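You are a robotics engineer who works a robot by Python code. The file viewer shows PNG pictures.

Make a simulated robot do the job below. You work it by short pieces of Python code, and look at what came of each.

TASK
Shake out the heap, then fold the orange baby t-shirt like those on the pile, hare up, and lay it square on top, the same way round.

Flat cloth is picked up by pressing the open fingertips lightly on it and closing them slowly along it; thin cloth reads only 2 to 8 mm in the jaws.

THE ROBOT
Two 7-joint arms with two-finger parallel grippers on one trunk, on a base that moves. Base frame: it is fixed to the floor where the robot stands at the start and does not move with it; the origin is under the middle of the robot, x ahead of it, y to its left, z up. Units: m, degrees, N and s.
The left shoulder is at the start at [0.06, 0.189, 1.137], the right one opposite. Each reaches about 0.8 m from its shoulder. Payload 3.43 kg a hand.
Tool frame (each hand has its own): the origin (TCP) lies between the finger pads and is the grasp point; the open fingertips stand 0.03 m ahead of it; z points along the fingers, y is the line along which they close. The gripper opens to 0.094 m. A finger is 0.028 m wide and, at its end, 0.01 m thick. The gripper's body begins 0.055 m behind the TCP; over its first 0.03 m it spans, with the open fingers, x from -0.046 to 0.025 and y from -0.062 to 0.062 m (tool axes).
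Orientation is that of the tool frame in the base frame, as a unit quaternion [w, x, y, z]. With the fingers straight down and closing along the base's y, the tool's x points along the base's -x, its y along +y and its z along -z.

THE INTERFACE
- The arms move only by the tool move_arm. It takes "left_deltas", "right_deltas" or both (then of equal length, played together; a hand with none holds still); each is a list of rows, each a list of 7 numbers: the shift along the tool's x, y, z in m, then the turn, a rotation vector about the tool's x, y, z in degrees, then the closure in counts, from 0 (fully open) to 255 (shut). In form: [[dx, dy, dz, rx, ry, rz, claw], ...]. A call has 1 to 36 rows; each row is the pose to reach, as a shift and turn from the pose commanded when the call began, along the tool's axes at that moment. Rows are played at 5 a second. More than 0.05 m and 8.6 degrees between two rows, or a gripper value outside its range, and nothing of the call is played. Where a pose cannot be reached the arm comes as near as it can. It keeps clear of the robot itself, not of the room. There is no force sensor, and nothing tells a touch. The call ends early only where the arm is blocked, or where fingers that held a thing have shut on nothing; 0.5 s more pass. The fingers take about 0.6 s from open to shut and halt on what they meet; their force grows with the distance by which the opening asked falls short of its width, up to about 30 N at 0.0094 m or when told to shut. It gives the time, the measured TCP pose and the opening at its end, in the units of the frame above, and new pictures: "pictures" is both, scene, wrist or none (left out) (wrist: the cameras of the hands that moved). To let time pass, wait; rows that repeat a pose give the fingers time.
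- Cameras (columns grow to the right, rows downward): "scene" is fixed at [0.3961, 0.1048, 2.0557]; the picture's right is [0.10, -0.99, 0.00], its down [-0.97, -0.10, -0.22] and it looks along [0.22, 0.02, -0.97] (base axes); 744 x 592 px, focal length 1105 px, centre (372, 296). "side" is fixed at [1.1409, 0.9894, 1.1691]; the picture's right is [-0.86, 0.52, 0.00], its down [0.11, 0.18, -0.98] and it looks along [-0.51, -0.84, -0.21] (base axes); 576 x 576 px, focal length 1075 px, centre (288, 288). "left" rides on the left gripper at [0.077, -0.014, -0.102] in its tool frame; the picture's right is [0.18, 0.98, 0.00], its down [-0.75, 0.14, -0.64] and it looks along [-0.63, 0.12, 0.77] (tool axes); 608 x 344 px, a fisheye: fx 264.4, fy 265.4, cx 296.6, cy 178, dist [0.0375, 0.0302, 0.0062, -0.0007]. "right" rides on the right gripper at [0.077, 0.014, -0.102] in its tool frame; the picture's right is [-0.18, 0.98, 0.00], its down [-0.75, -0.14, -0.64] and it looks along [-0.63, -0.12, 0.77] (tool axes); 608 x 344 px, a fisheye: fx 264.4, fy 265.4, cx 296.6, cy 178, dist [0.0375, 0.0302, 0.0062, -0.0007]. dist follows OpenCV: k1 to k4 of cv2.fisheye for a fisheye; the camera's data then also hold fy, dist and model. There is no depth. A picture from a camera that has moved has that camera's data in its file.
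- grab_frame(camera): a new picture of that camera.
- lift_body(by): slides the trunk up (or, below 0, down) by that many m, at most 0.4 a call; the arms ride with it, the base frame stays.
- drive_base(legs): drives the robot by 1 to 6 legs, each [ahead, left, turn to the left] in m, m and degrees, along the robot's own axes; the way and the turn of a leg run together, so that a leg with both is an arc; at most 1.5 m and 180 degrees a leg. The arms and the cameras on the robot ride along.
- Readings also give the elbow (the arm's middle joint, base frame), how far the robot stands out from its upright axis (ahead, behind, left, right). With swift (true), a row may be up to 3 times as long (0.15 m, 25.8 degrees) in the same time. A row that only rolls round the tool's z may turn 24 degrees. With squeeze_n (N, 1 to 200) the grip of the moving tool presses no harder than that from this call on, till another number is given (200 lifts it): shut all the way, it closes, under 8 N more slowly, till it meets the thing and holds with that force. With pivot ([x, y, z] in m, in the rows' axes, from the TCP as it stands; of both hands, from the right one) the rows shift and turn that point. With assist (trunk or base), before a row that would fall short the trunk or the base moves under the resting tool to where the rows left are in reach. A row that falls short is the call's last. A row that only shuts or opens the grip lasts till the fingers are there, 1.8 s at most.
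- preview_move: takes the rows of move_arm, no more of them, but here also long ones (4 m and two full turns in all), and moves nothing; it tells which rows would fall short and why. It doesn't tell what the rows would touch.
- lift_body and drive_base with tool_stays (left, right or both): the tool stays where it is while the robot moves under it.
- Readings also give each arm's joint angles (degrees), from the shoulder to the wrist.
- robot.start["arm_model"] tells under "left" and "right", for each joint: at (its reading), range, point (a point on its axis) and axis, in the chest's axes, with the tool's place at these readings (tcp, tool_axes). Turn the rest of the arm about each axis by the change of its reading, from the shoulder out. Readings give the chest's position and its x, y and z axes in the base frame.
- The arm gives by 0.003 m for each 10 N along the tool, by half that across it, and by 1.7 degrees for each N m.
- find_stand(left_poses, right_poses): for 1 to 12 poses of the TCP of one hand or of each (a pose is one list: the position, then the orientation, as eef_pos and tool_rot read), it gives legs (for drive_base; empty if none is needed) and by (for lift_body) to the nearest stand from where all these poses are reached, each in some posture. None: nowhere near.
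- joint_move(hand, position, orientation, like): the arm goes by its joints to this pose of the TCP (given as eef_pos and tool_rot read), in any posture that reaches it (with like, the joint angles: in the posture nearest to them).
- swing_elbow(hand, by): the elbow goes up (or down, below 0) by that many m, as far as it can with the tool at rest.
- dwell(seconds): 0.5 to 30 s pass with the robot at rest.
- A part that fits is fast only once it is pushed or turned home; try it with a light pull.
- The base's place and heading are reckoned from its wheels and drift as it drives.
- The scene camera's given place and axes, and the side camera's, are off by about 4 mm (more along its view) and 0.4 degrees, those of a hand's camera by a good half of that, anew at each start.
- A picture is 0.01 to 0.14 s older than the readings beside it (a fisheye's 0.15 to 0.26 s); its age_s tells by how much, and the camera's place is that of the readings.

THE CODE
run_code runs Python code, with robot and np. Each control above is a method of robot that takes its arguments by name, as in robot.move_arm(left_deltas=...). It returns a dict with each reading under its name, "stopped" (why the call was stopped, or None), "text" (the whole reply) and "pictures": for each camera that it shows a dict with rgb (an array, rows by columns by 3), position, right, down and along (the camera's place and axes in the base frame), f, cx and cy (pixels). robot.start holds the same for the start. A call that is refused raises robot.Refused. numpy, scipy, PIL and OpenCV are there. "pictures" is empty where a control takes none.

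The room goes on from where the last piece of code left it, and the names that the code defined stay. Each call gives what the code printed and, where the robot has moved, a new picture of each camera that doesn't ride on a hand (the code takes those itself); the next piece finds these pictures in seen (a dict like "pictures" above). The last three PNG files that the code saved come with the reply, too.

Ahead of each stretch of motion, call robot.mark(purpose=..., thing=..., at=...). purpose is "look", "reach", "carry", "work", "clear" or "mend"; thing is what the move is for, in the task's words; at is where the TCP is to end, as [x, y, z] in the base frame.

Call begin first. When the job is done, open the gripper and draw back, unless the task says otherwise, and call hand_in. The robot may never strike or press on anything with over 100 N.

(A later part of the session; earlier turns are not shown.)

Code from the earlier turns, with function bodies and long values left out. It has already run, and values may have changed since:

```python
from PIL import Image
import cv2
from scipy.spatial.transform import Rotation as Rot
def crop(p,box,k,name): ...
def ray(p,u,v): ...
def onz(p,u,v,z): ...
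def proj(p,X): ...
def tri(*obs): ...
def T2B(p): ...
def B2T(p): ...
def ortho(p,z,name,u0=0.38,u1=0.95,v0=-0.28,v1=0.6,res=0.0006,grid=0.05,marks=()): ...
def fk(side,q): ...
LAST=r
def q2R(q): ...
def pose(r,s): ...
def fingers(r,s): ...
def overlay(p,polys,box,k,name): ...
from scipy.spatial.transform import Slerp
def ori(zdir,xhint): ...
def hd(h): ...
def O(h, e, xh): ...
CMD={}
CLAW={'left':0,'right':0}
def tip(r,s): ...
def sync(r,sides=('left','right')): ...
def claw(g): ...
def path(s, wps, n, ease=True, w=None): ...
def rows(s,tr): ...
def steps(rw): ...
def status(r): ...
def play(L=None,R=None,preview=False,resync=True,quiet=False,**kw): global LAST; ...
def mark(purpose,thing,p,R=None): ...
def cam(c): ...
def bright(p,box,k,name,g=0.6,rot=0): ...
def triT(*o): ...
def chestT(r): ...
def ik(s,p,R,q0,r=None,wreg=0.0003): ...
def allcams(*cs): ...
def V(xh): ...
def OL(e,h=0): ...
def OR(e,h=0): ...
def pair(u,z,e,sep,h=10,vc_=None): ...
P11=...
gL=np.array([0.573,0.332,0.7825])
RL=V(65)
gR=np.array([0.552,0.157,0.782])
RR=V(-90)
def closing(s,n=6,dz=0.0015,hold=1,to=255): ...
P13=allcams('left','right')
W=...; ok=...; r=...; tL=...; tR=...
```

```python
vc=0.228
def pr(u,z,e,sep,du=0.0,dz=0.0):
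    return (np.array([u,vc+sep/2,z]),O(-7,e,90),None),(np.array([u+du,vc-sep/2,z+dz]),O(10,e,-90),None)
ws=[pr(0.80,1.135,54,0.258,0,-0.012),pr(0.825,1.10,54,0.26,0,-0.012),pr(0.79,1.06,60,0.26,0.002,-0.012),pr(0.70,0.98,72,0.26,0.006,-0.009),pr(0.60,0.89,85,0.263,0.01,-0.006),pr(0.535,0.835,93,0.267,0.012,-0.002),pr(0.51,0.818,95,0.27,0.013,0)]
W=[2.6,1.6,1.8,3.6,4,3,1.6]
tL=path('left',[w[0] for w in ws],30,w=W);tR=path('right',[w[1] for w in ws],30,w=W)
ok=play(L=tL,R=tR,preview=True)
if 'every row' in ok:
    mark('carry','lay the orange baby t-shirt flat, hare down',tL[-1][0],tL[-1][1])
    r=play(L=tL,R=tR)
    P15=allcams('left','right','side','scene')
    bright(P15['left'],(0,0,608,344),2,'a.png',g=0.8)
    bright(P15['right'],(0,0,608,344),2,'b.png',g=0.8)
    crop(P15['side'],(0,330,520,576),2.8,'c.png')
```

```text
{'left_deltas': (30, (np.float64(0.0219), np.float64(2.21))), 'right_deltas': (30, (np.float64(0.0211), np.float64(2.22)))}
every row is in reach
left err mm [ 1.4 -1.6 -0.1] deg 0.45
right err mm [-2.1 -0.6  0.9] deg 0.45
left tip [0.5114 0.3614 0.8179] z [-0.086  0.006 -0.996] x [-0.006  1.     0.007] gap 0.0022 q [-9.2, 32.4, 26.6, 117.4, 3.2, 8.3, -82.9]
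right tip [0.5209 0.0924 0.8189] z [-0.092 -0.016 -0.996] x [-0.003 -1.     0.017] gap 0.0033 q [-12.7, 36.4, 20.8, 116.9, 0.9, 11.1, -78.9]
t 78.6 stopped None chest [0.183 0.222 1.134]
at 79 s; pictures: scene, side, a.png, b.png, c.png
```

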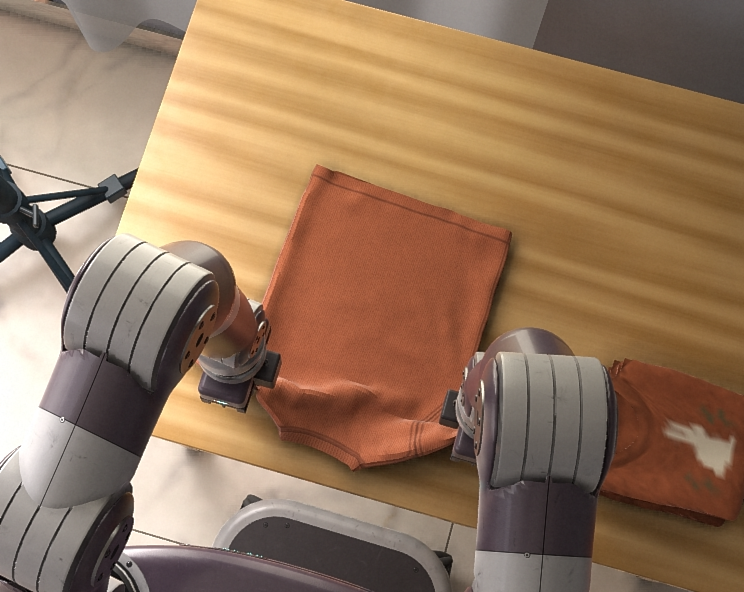

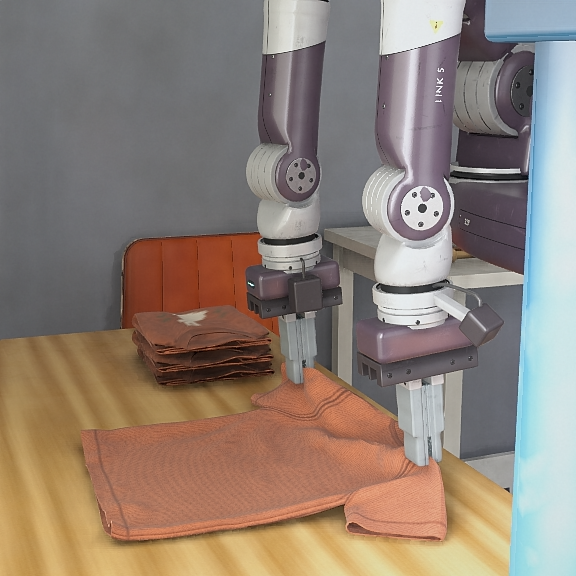

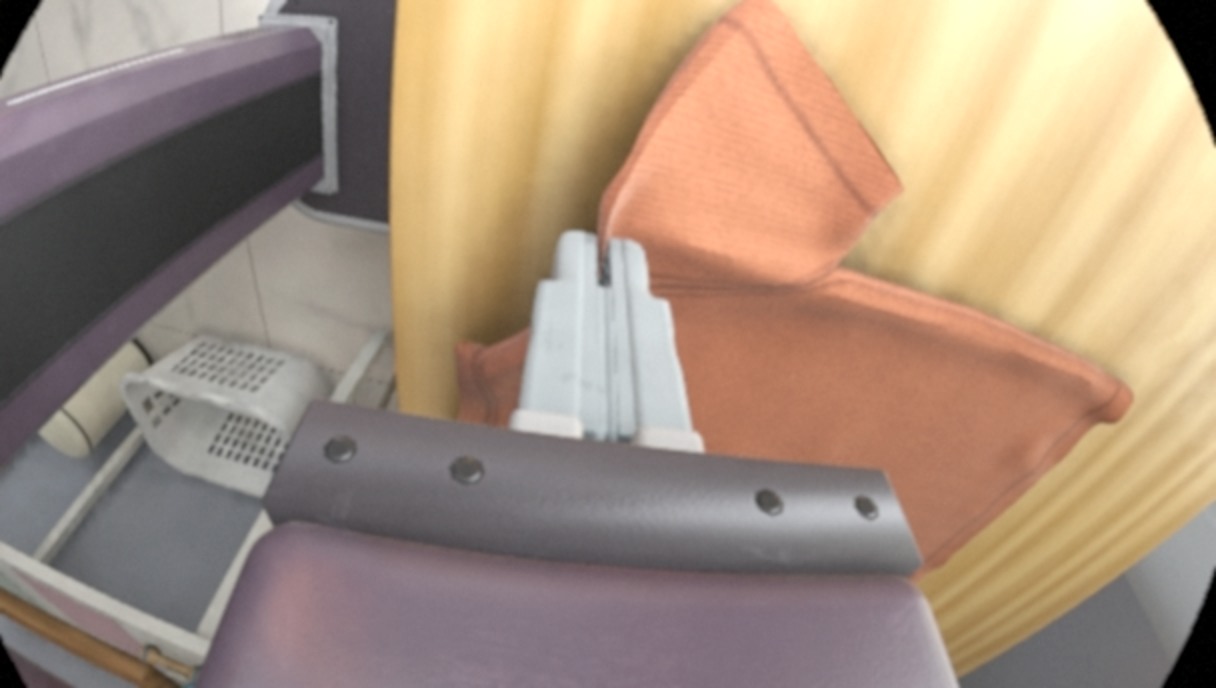

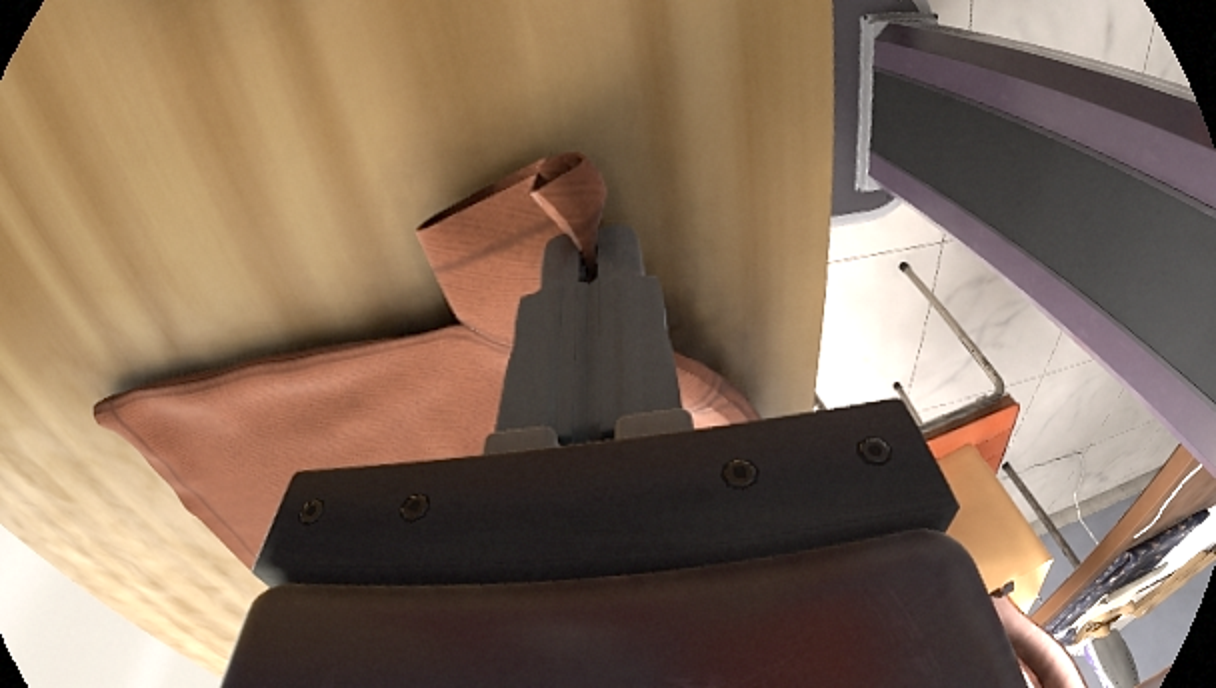

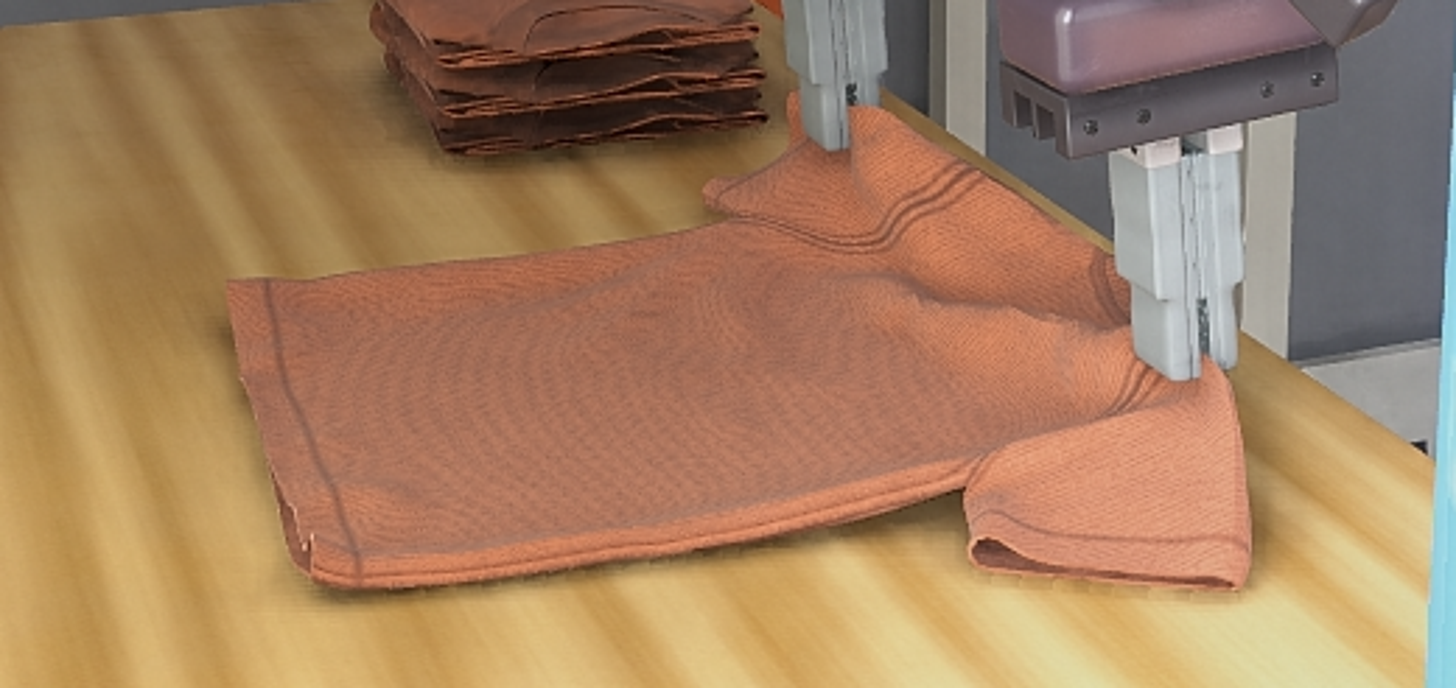

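```python
for uv in [(318,165),(511,232),(280,437),(354,470)]: print(B2T(onz(P15['scene'],*uv,0.785)).round(3))
a,b=pr(0.497,0.796,92,0.277,0.010);a2,b2=pr(0.494,0.796,92,0.277,0.010);a3,b3=pr(0.488,0.84,92,0.285,0.010)
pL=np.array([0.62,0.49,0.90]);pR=np.array([0.58,0.0,0.92])
tL=path('left',[(a[0],a[1],255)],4);tR=path('right',[(b[0],b[1],255)],4)
sv=dict(CMD);CMD['left']=tL[-1][:2];CMD['right']=tR[-1][:2]
W=[1.5,1.6,3.5]
tL+=path('left',[(a2[0],a2[1],claw(0.035)),(a3[0],a3[1],claw(0.045)),(pL,V(90),None)],14,w=W)
tR+=path('right',[(b2[0],b2[1],claw(0.035)),(b3[0],b3[1],claw(0.045)),(pR,V(-90),None)],14,w=W)
CMD.update(sv)
ok=play(L=tL,R=tR,preview=True)
if 'every row' in ok:
    mark('clear','shoulders of the orange baby t-shirt',pL)
    r=play(L=tL,R=tR)
    P16=allcams('left','right','side','scene')
    ortho(P16['scene'],0.785,'a.png',0.42,0.84,0.0,0.50,0.0004,0.05)
    crop(P16['side'],(0,330,520,576),2.8,'c.png')
```

```text
[0.792 0.362 0.785]
[0.774 0.115 0.785]
[0.464 0.309 0.785]
[0.452 0.217 0.785]
{'left_deltas': (18, (np.float64(0.0415), np.float64(1.04))), 'right_deltas': (18, (np.float64(0.0294), np.float64(1.19)))}
every row is in reach
left err mm [ 0.1 -0.8  0.3] deg 0.2
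right err mm [-0.2 -0.1 -0.2] deg 0.33
left tip [0.6201 0.4892 0.9003] z [ 0.  0. -1.] x [0.004 1.    0.   ] gap 0.0455 q [12.7, 31.5, 14.2, 105.2, 0.1, 29.0, -102.2]
right tip [ 5.798e-01 -1.000e-04  9.198e-01] z [-0.     0.003 -1.   ] x [ 0.005 -1.    -0.003] gap 0.0459 q [4.9, 25.2, 12.1, 116.8, 0.5, 25.9, -96.4]
t 83.0 stopped None chest [0.183 0.222 1.134]
at 83 s; pictures: scene, side, a.png, c.png
```

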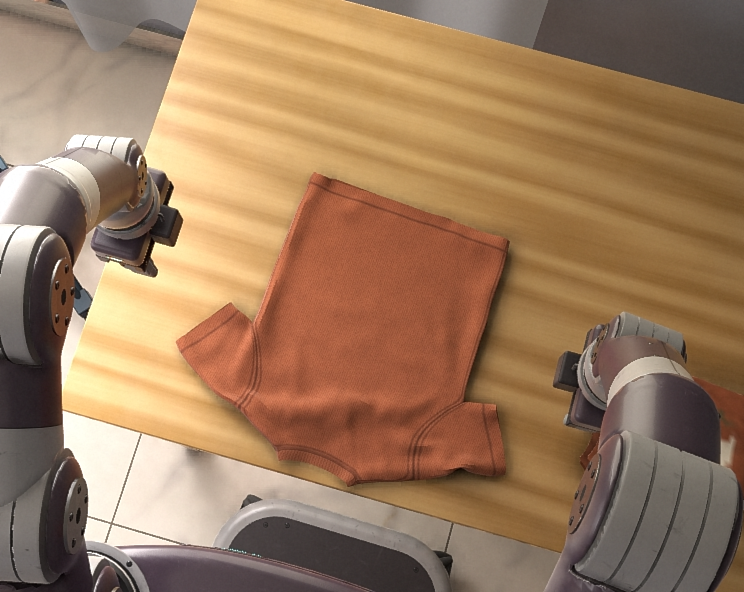

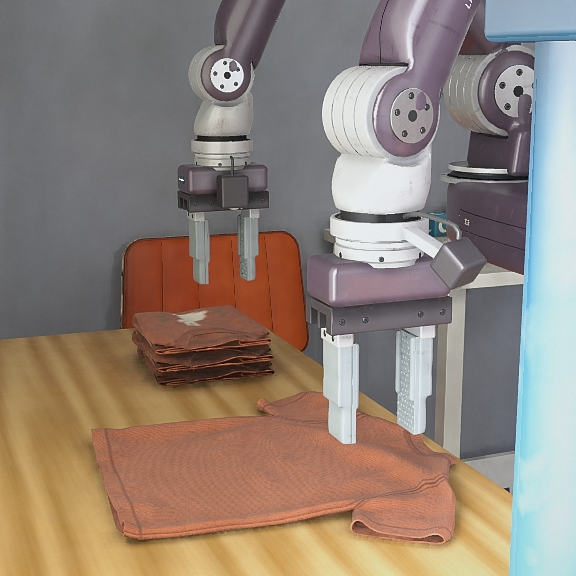

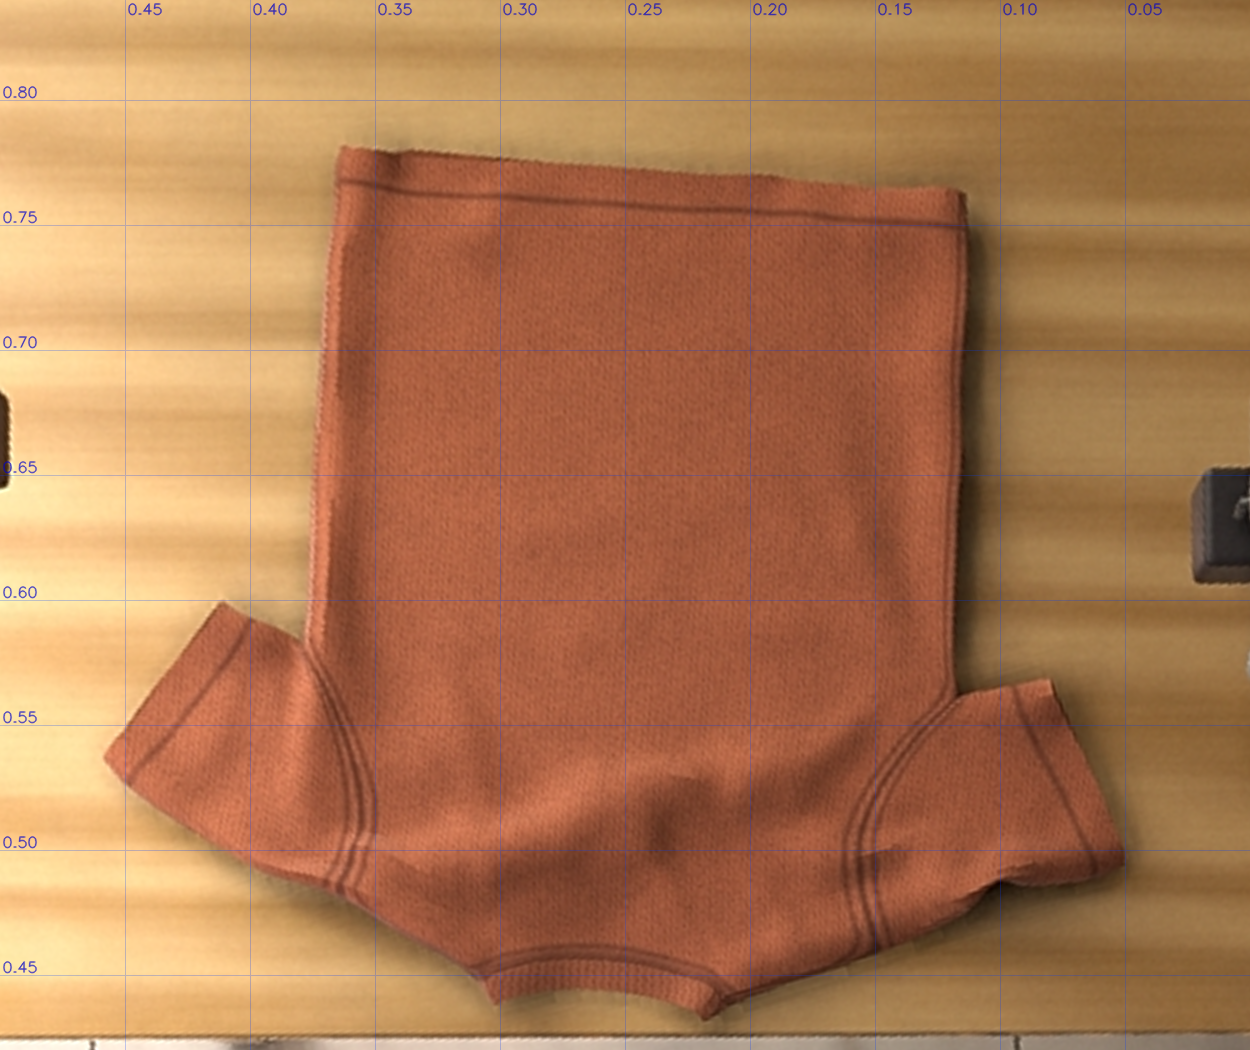

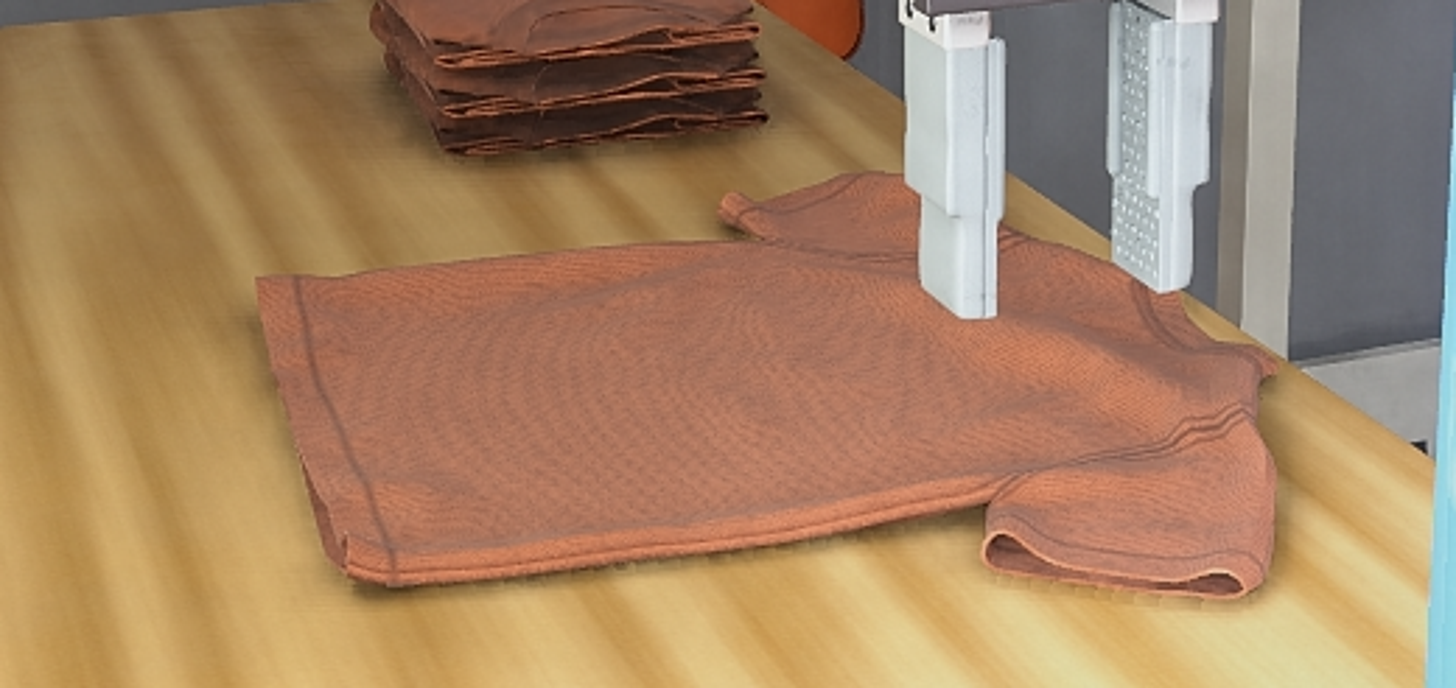

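```python
SA=-3.5;SC=np.array([0.436,0.258,0]);av=hd(SA);bv=hd(SA+90)
OFF={'left':np.array([0.004,-0.001,0]),'right':np.array([0.003,-0.003,0])}
def S(s,a,b,z): return SC+a*av+b*bv+[0,0,z]+OFF[s]
def toS(p): d=np.array([p[0],p[1],0])-SC;return np.array([d@av,d@bv]).round(4)
def Rb(lean=0,fwd=0):
    # closing along b, camera toward the robot; lean>0: fingers point toward +b
    z=np.array([0,0,-1.])*np.cos(np.radians(lean))+bv*np.sin(np.radians(lean));z=z*np.cos(np.radians(fwd))+av*np.sin(np.radians(fwd))
    return ori(z,-av)
ZP=0.783
gL=S('left',0.312,0.121,ZP);gR=S('right',0.112,0.185,ZP)
W=[9,3,2.2]
tL=path('left',[(gL+[-0.02,0.03,0.08],V(160),None),(gL+[0,0,0.035],Rb(),claw(0.042)),(gL,None,None)],20,w=W)
tR=path('right',[(gR+[0,-0.08,0.075],V(-165),None),(gR+[0,-0.004,0.035],Rb(),claw(0.05)),(gR,None,None)],20,w=W)
ok=play(L=tL,R=tR,preview=True)
def segd(A,B):
    a=np.concatenate([np.linspace(A[i],A[i+1],12) for i in range(len(A)-1)]);b=np.concatenate([np.linspace(B[i],B[i+1],12) for i in range(len(B)-1)])
    return np.linalg.norm(a[:,None]-b[None],axis=2).min().round(3)
def check(tL,tR,st=2):
    q=np.array(LAST['left_joint angles']);q2=np.array(LAST['right_joint angles'])
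    for i,(a,b) in enumerate(zip(tL,tR)):
        q,e=ik('left',a[0],a[1],q);q2,e2=ik('right',b[0],b[1],q2)
        A=fk('left',q);B=fk('right',q2)
        if (len(tL)-1-i)%st==0: print(i,q,e,q2,e2,segd(np.vstack([A[2][1:],A[0]]),np.vstack([B[2][1:],B[0]])))
check(tL,tR)
```

```text
{'left_deltas': (20, (np.float64(0.0176), np.float64(6.33))), 'right_deltas': (20, (np.float64(0.0369), np.float64(6.79)))}
left hand would fall short: row 14, 15, 16, 17, 18, 19, 20 (row 14: the arm would meet the other arm; short by 0.011 m and 3.0 degrees; another posture of the arm reaches the last pose; with assist the robot looks for a place from which the rows are in reach)
1 [ 1.130e+01  3.340e+01  1.350e+01  1.027e+02  1.000e-01  3.040e+01
 -9.570e+01] 0.0 [ -0.7  25.1  12.4 117.2   0.3  25.2 -85.2] 0.0 0.378
3 [  8.2  37.2  11.9  97.4   0.1  33.5 -80.2] 0.0 [-13.   26.3  12.7 116.5   0.2  24.4 -59.6] 0.0 0.352
5 [  5.4  41.3  10.3  92.1   0.   36.2 -64.8] 0.0 [-2.400e+01  2.990e+01  1.220e+01  1.127e+02  1.000e-01  2.520e+01
 -3.490e+01] 0.0 0.282
7 [  2.9  45.6   8.9  86.9   0.   38.6 -49.7] 0.0 [-32.8  35.1  11.1 106.6   0.   27.1 -12.4] 0.0 0.216
9 [  0.7  49.9   7.5  81.9   0.   40.7 -34.8] 0.0 [-39.7  41.4   9.4  99.   -0.1  30.1   8. ] 0.0 0.167
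11 [ -1.3  54.2   6.3  77.    0.   42.5 -20.1] 0.0 [-44.9  48.5   7.2  90.3  -0.1  33.9  26.9] 0.0 0.123
13 [-3.5 59.5  5.1 71.5  0.  43.9 -8.4] 0.0 [-49.2  57.3   4.3  79.4  -0.1  39.   41.8] 0.0 0.081
15 [-4.8 65.   4.5 66.7  0.  43.7  1.9] 0.0 [-51.7  65.3   2.1  70.3  -0.1  42.3  54.2] 0.0 0.059
17 [-4.8 68.4  4.8 64.6  0.  42.2  2.1] 0.0 [-51.9  69.2   2.1  67.3  -0.1  41.3  54.7] 0.0 0.059
19 [-4.8 69.9  4.9 63.5  0.  41.6  2.1] 0.0 [-51.9  70.8   2.2  66.1  -0.1  40.8  54.7] 0.0 0.059
at 83 s; pictures: scene, side
```

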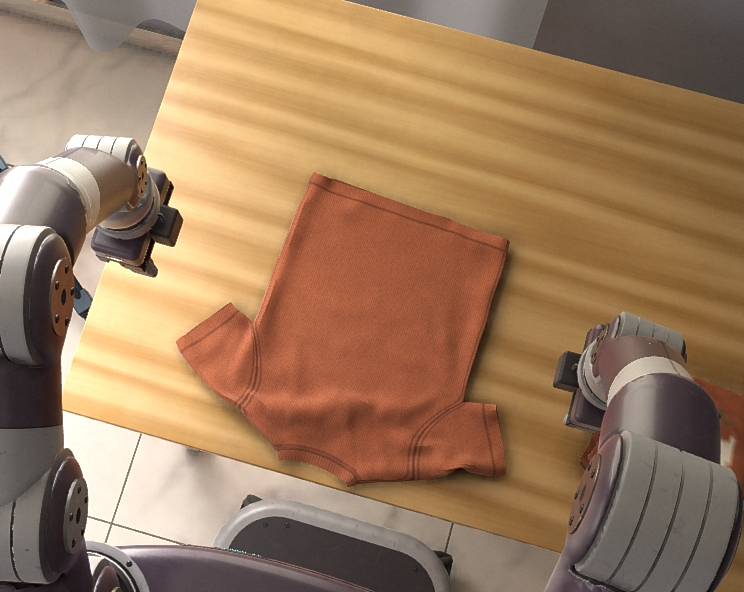

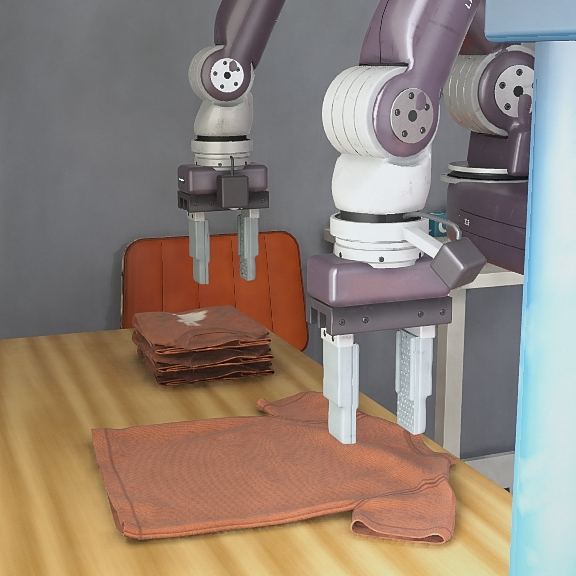

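```python
gL=S('left',0.118,0.180,ZP)
tL=path('left',[(gL+[0.003,0.003,0.035],Rb(),claw(0.05)),(gL,None,None)],16,w=[9,2.6])
ok=play(L=tL,preview=True)
def pinch(s,sgn,axis,n=6,hold=1,dz=0.0008):
    # close while the hand shifts so that the inner finger (on side sgn along axis) stays put
    p,R=CMD[s];g0=0.094*(1-CLAW[s]/255);out=[]
    for i in range(1,n+1):
        f=i/n;out.append((p+sgn*axis*(g0-0.004)/2*f+[0,0,dz*f],R,CLAW[s]+(255-CLAW[s])*f))
    return out+[out[-1]]*hold
if 'every row' in ok:
    mark('reach','left sleeve of the orange baby t-shirt',gL)
    r=play(L=tL,resync=False)
    p=cam('left');bright(p,(120,0,480,240),3,'a.png',g=0.8)
    mark('work','pinch the left sleeve',gL-0.023*bv)
    r=play(L=pinch('left',-1,bv),resync=False)
    p=cam('left');bright(p,(120,0,480,240),3,'b.png',g=0.8)
    crop(cam('side'),(240,400,520,576),4,'c.png')
```

```text
{'left_deltas': (16, (np.float64(0.0118), np.float64(8.28)))}
every row is in reach
left err mm [0.3 0.2 0.8] deg 0.23
left tip [0.5691 0.4296 0.7838] z [ 0.    -0.004 -1.   ] x [-0.998  0.06  -0.   ] gap 0.0485 q [4.4, 40.3, 27.1, 106.9, 1.9, 5.7, -9.0]
right tip [ 5.798e-01 -2.000e-04  9.198e-01] z [ 0.003  0.003 -1.   ] x [ 0.005 -1.    -0.003] gap 0.0459 q [4.8, 25.1, 12.1, 116.8, 0.4, 25.8, -96.2]
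t 86.4 stopped None chest [0.183 0.222 1.135]
left err mm [1.2 0.4 0.2] deg 0.23
left tip [0.5686 0.4069 0.784 ] z [-0.     0.004 -1.   ] x [-0.998  0.06   0.   ] gap 0.0033 q [0.1, 40.1, 27.1, 107.1, -1.8, 5.5, -1.1]
right tip [ 5.799e-01 -3.000e-04  9.197e-01] z [-0.     0.003 -1.   ] x [ 0.005 -1.    -0.003] gap 0.0459 q [4.8, 25.2, 12.1, 116.8, 0.4, 25.9, -96.2]
t 87.9 stopped None chest [0.183 0.222 1.134]
at 88 s; pictures: scene, side, a.png, b.png, c.png
```

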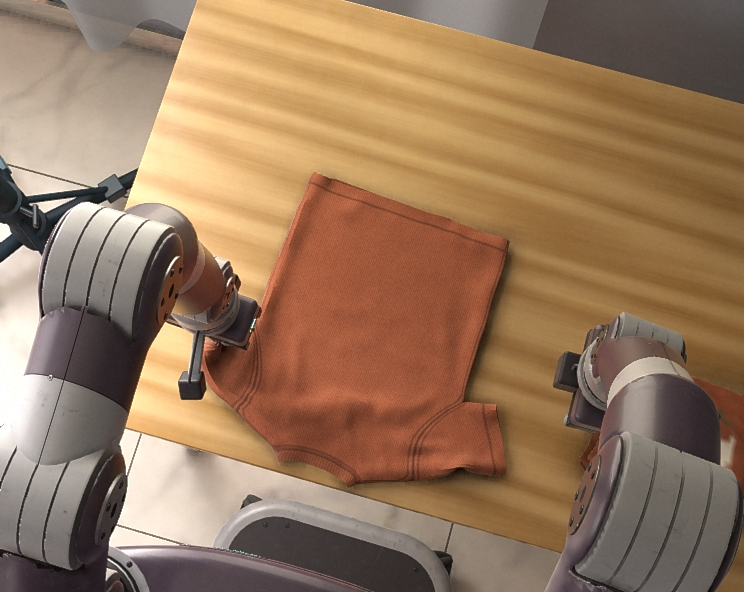

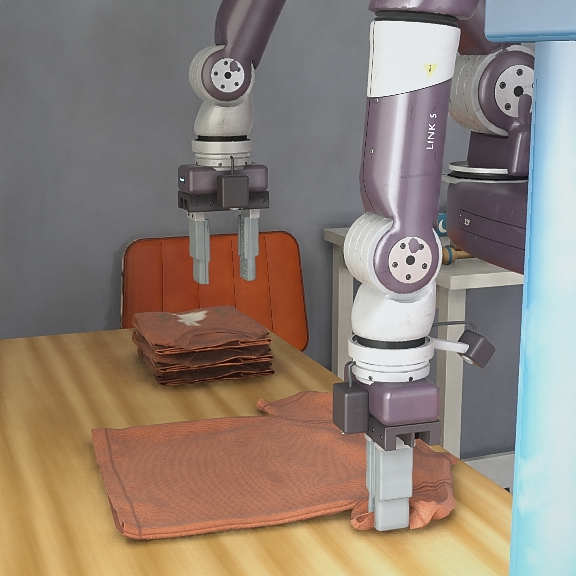

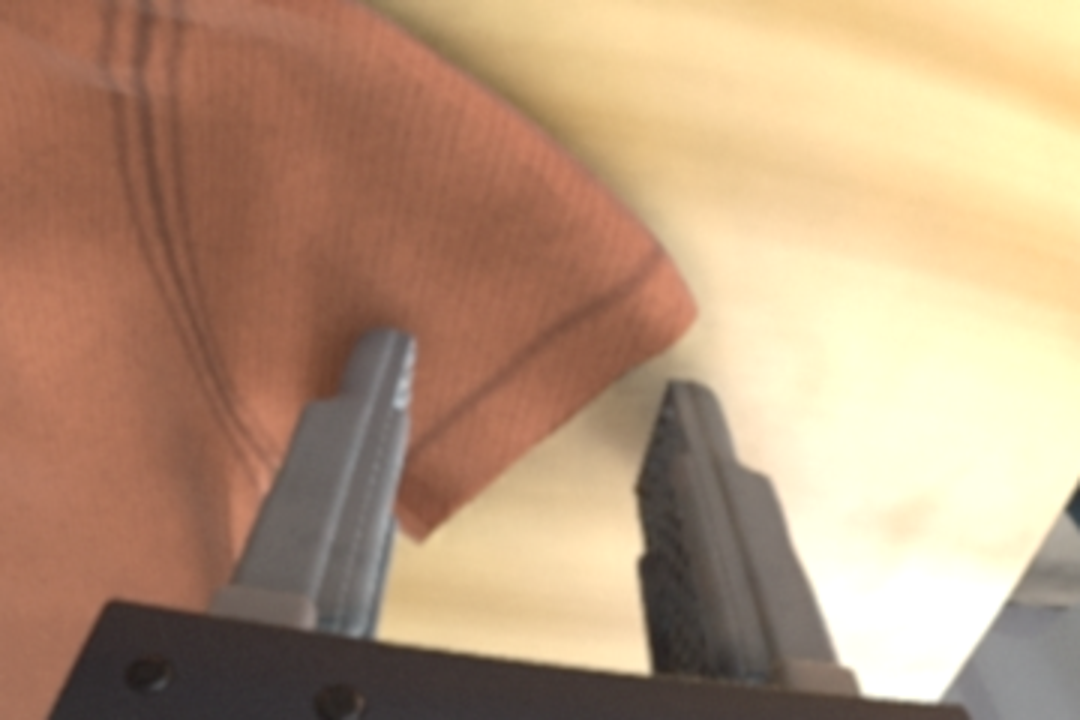

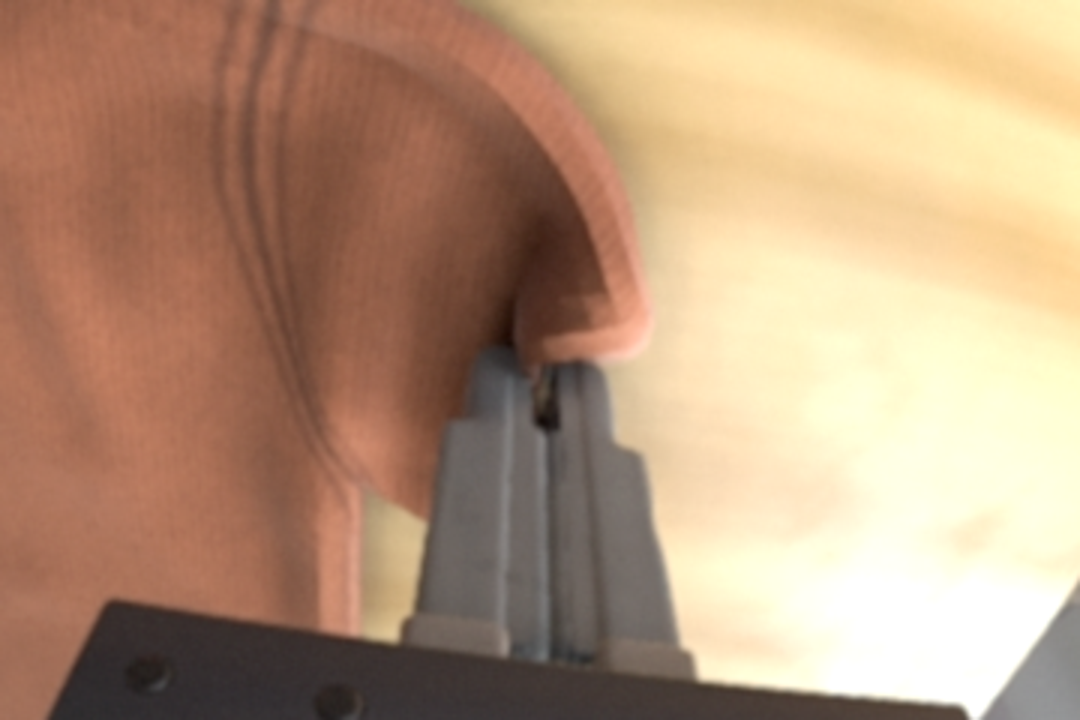

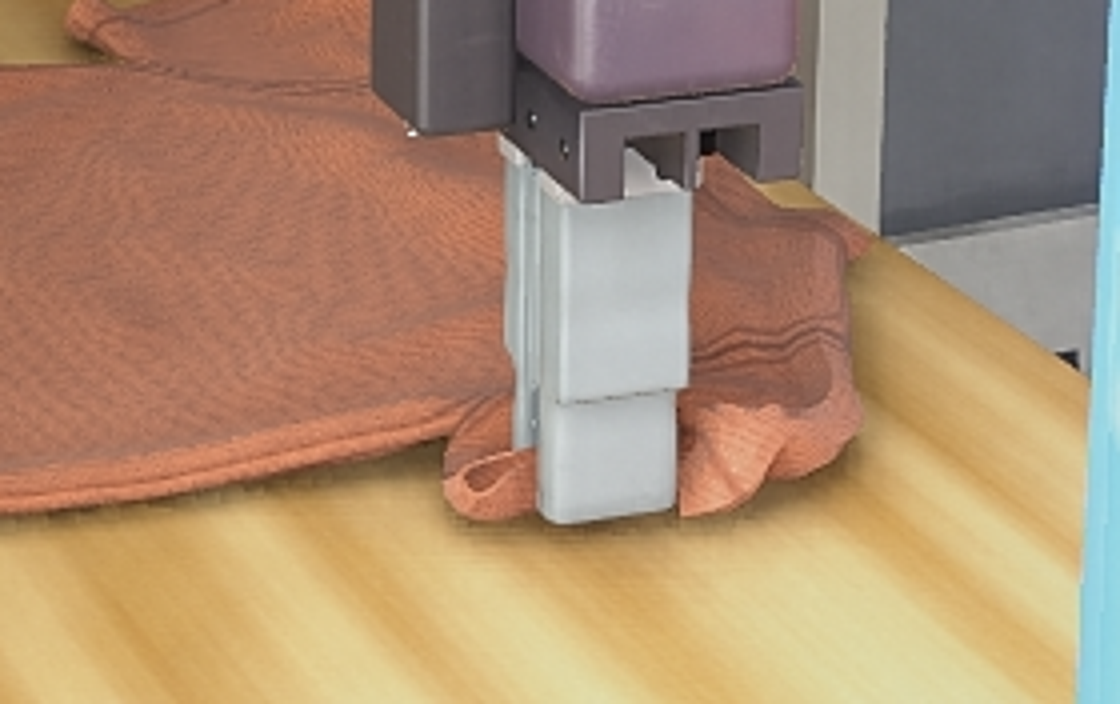

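```python
def arc(s,a0,a1,b0,b1,h,z0,z1,n,R0=None,R1=None):
    x=np.arange(1,n+1)/n;a_=min(0.3,2.5/n)
    x=np.where(x<a_,x*x/(2*a_),np.where(x>1-a_,1-a_-(1-x)**2/(2*a_),x-a_/2))/(1-a_);x=np.clip(x,0,1)
    R0=CMD[s][1] if R0 is None else R0;R1=R0 if R1 is None else R1
    Rs=Slerp([0,1],Rot.from_matrix([R0,R1]))(x).as_matrix();out=[]
    for t,R in zip(x,Rs):
        f=(1-np.cos(np.pi*t))/2
        out.append((S(s,a0+(a1-a0)*f,b0+(b1-b0)*f,z0+(z1-z0)*t+h*np.sin(np.pi*t)),R,255))
    return out
tL=arc('left',0.118,0.118,0.157,0.0,0.066,0.785,0.80,14)
ok=play(L=tL,preview=True)
if 'every row' in ok:
    mark('work','fold the left side over',tL[-1][0])
    r=play(L=tL)
    P17=allcams('left','right','side','scene')
    bright(P17['left'],(0,0,608,344),2,'a.png',g=0.8)
    bright(P17['right'],(150,60,450,260),4,'b.png',g=0.8)
    crop(P17['side'],(40,360,520,576),3,'c.png')
```

```text
{'left_deltas': (14, (np.float64(0.0215), np.float64(0.0)))}
every row is in reach
left err mm [ 1.5  0.3 -1. ] deg 0.33
left tip [0.5592 0.2501 0.799 ] z [ 0.004  0.004 -1.   ] x [-0.998  0.062 -0.003] gap 0.0033 q [-26.3, 40.2, 24.6, 103.1, -1.4, 12.0, 24.9]
right tip [ 5.801e-01 -9.000e-04  9.196e-01] z [-0.     0.003 -1.   ] x [ 0.005 -1.    -0.003] gap 0.0459 q [4.8, 25.2, 12.1, 116.8, 0.4, 25.9, -96.2]
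t 91.8 stopped None chest [0.183 0.221 1.134]
at 92 s; pictures: scene, side, a.png, b.png, c.png
```

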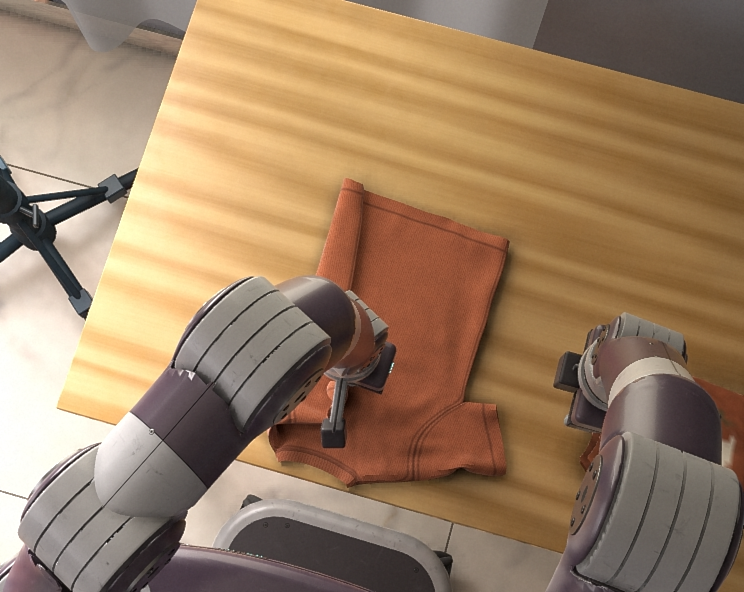

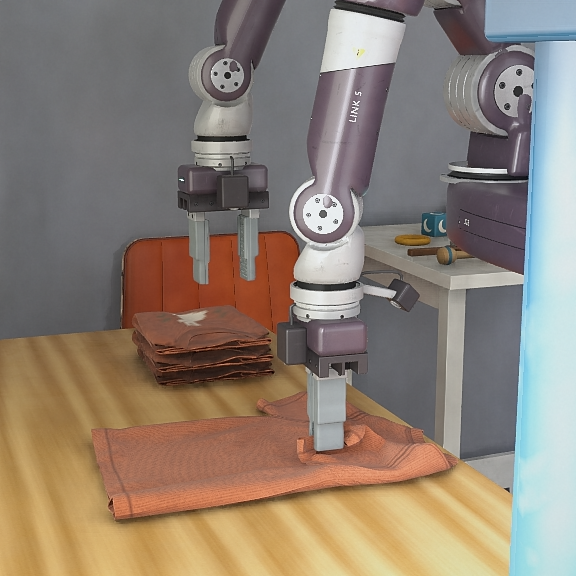

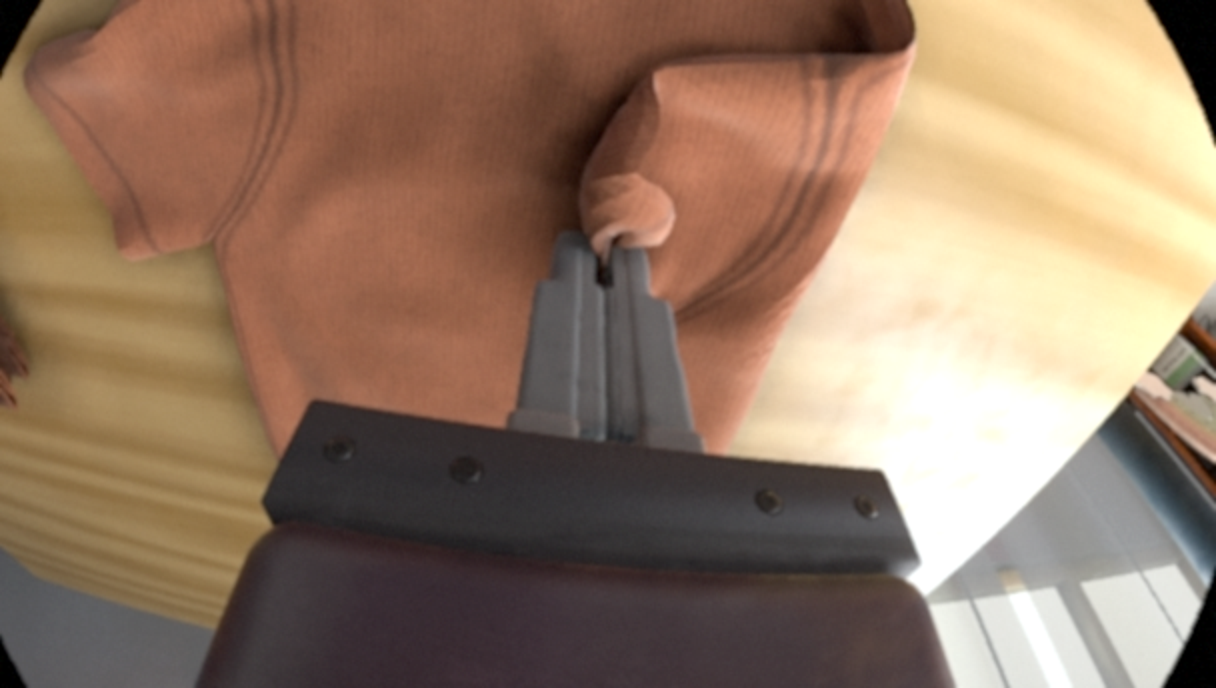

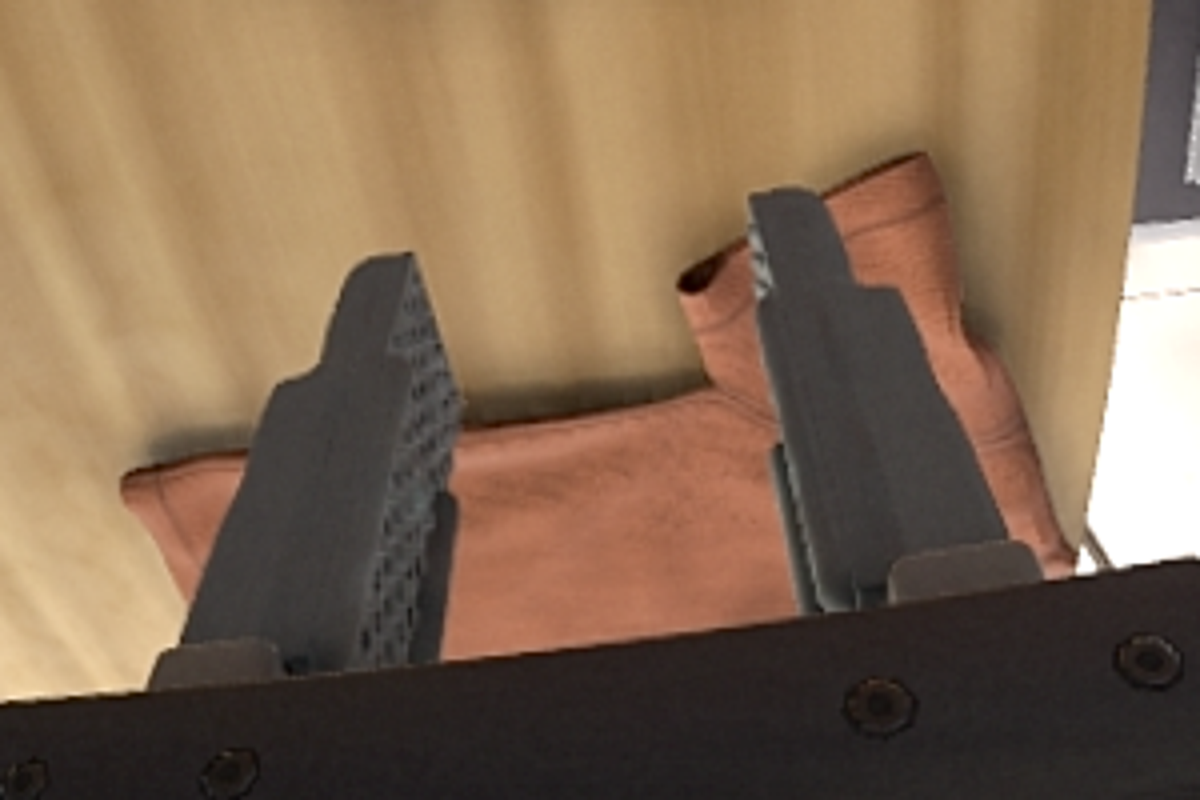

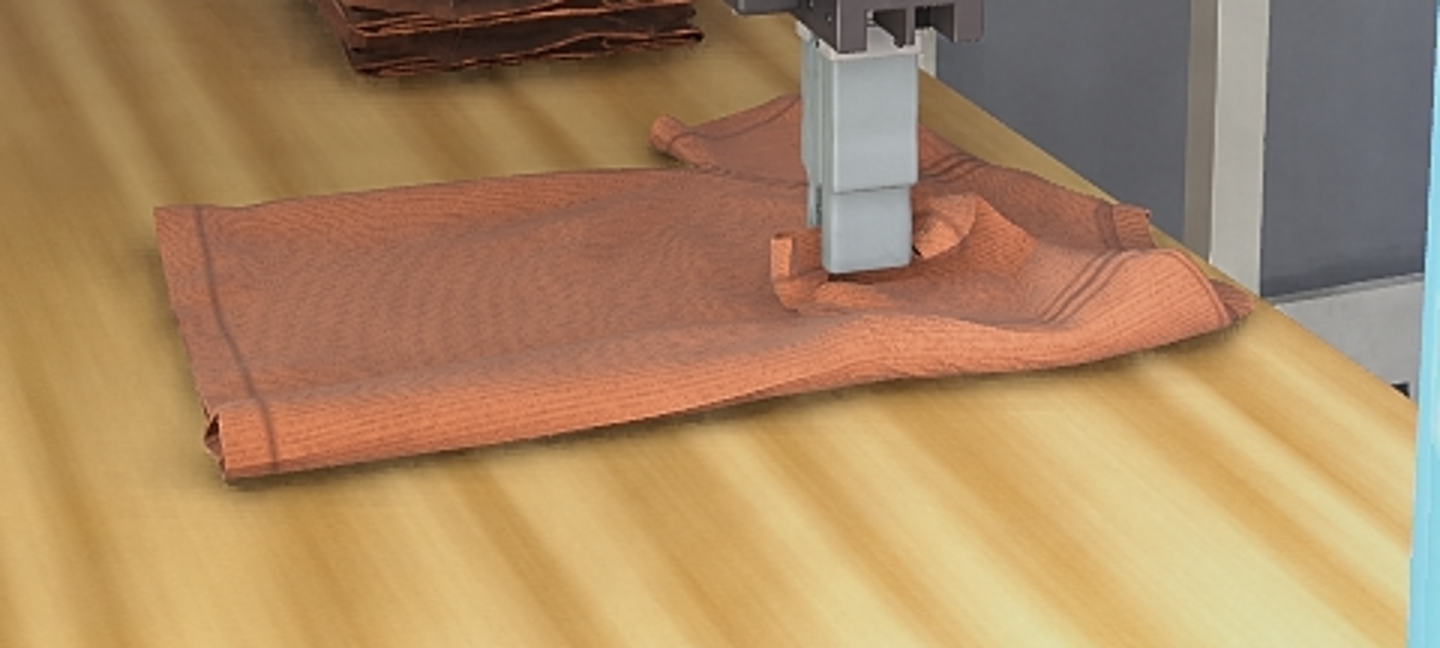

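```python
def orthoS(p,z,name=None,a0=-0.03,a1=0.37,b0=-0.22,b1=0.22,res=0.0004,grid=0.02,off=(0,0,0)):
    H=int((a1-a0)/res);W=int((b1-b0)/res)
    aa,bb=np.meshgrid(a1-np.arange(H)*res,b1-np.arange(W)*res,indexing='ij')
    X=T2B(SC+aa.reshape(-1,1)*av+bb.reshape(-1,1)*bv+[0,0,z]+np.array(off))
    q=proj(p,X).astype(np.float32)-0.5
    im=cv2.remap(np.ascontiguousarray(p['rgb']),q[:,0].reshape(H,W),q[:,1].reshape(H,W),cv2.INTER_CUBIC)
    im=(255*(im/255.)**0.8).astype(np.uint8);ov=im.copy()
    for u in np.arange(np.ceil(a0/grid)*grid,a1,grid):
        r=int(round((a1-u)/res));cv2.line(ov,(0,r),(W,r),(0,60,255),1);cv2.putText(im,f'{u*100:.0f}',(2,r-3),0,0.5,(0,0,200),1,cv2.LINE_AA)
    for v in np.arange(np.ceil(b0/grid)*grid,b1,grid):
        c=int(round((b1-v)/res));cv2.line(ov,(c,0),(c,H),(0,60,255),1);cv2.putText(im,f'{v*100:.0f}',(c+2,14),0,0.5,(0,0,200),1,cv2.LINE_AA)
    im=cv2.addWeighted(im,0.8,ov,0.2,0)
    if name: Image.fromarray(im).save(name)
    return im
a=orthoS(P17['scene'],0.79,None,b0=-0.1,b1=0.16)
b=orthoS(P17['left'],0.79,None,b0=-0.1,b1=0.16,off=(0.004,-0.001,0.005))
Image.fromarray(np.hstack([a,b])).save('a.png')
```

```text
at 92 s; pictures: a.png
```

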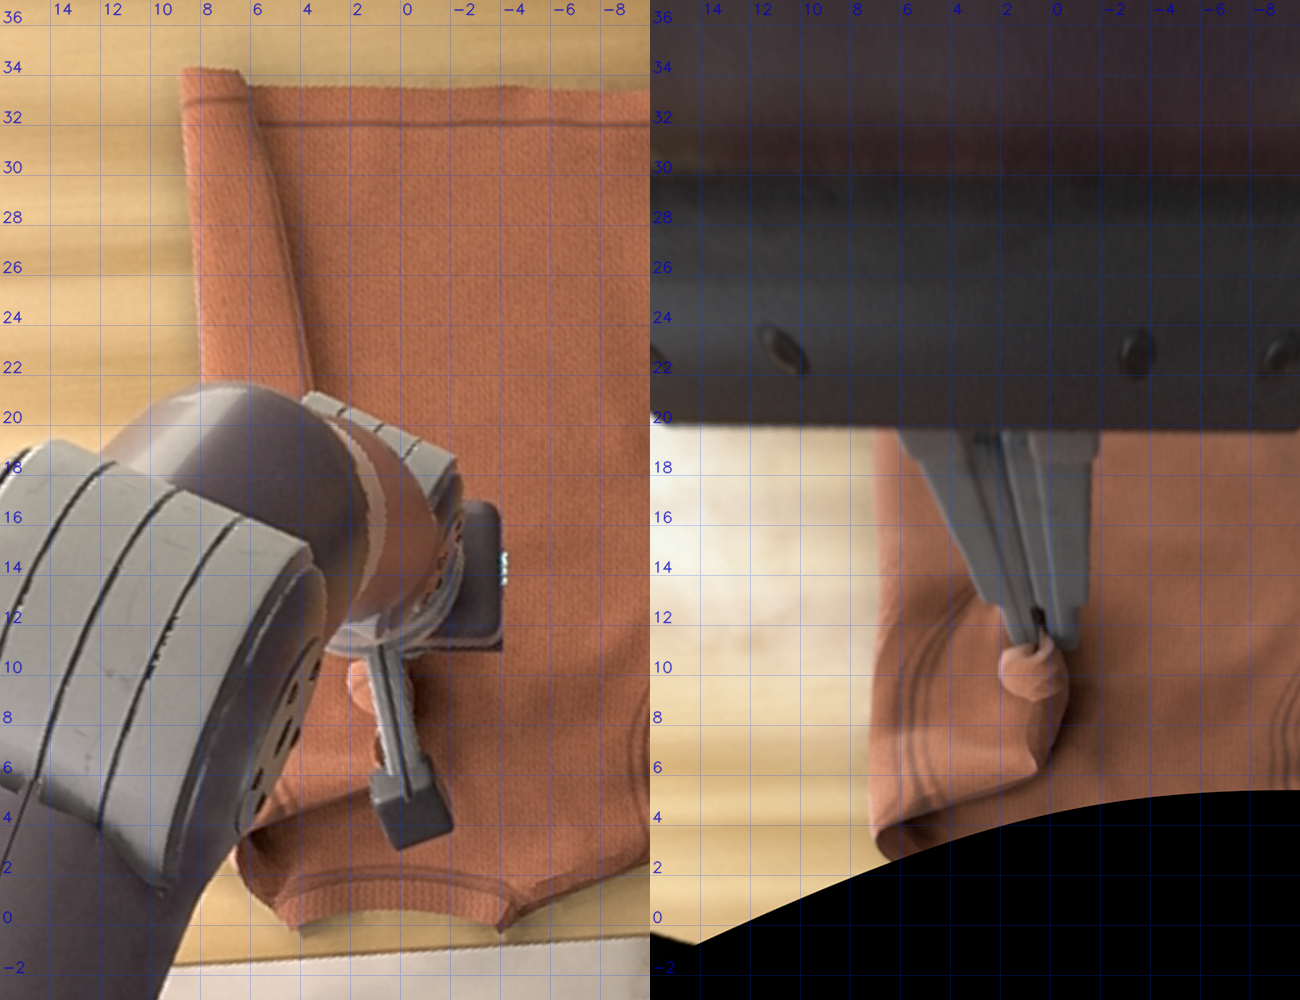

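```python
tL=path('left',[(S('left',0.106,-0.003,0.80),None,None)],4)
mark('work','fold the left side over',tL[-1][0])
r=play(L=tL)
P18=allcams('left','side','scene')
a=orthoS(P18['scene'],0.79,None,b0=-0.1,b1=0.16)
b=orthoS(P18['left'],0.79,None,b0=-0.1,b1=0.16,off=(0.004,-0.001,0.005))
Image.fromarray(np.hstack([a,b])).save('a.png')
```

```text
left err mm [-0.5  0.3  0.4] deg 0.11
left tip [0.5451 0.2478 0.8004] z [ 0.004  0.004 -1.   ] x [-0.998  0.06  -0.004] gap 0.0033 q [-27.7, 38.6, 25.7, 105.3, -1.7, 10.2, 26.6]
right tip [ 5.801e-01 -9.000e-04  9.196e-01] z [-0.     0.003 -1.   ] x [ 0.005 -1.    -0.003] gap 0.0459 q [4.8, 25.2, 12.1, 116.8, 0.4, 25.9, -96.2]
t 93.0 stopped None chest [0.183 0.221 1.134]
at 93 s; pictures: scene, side, a.png
```

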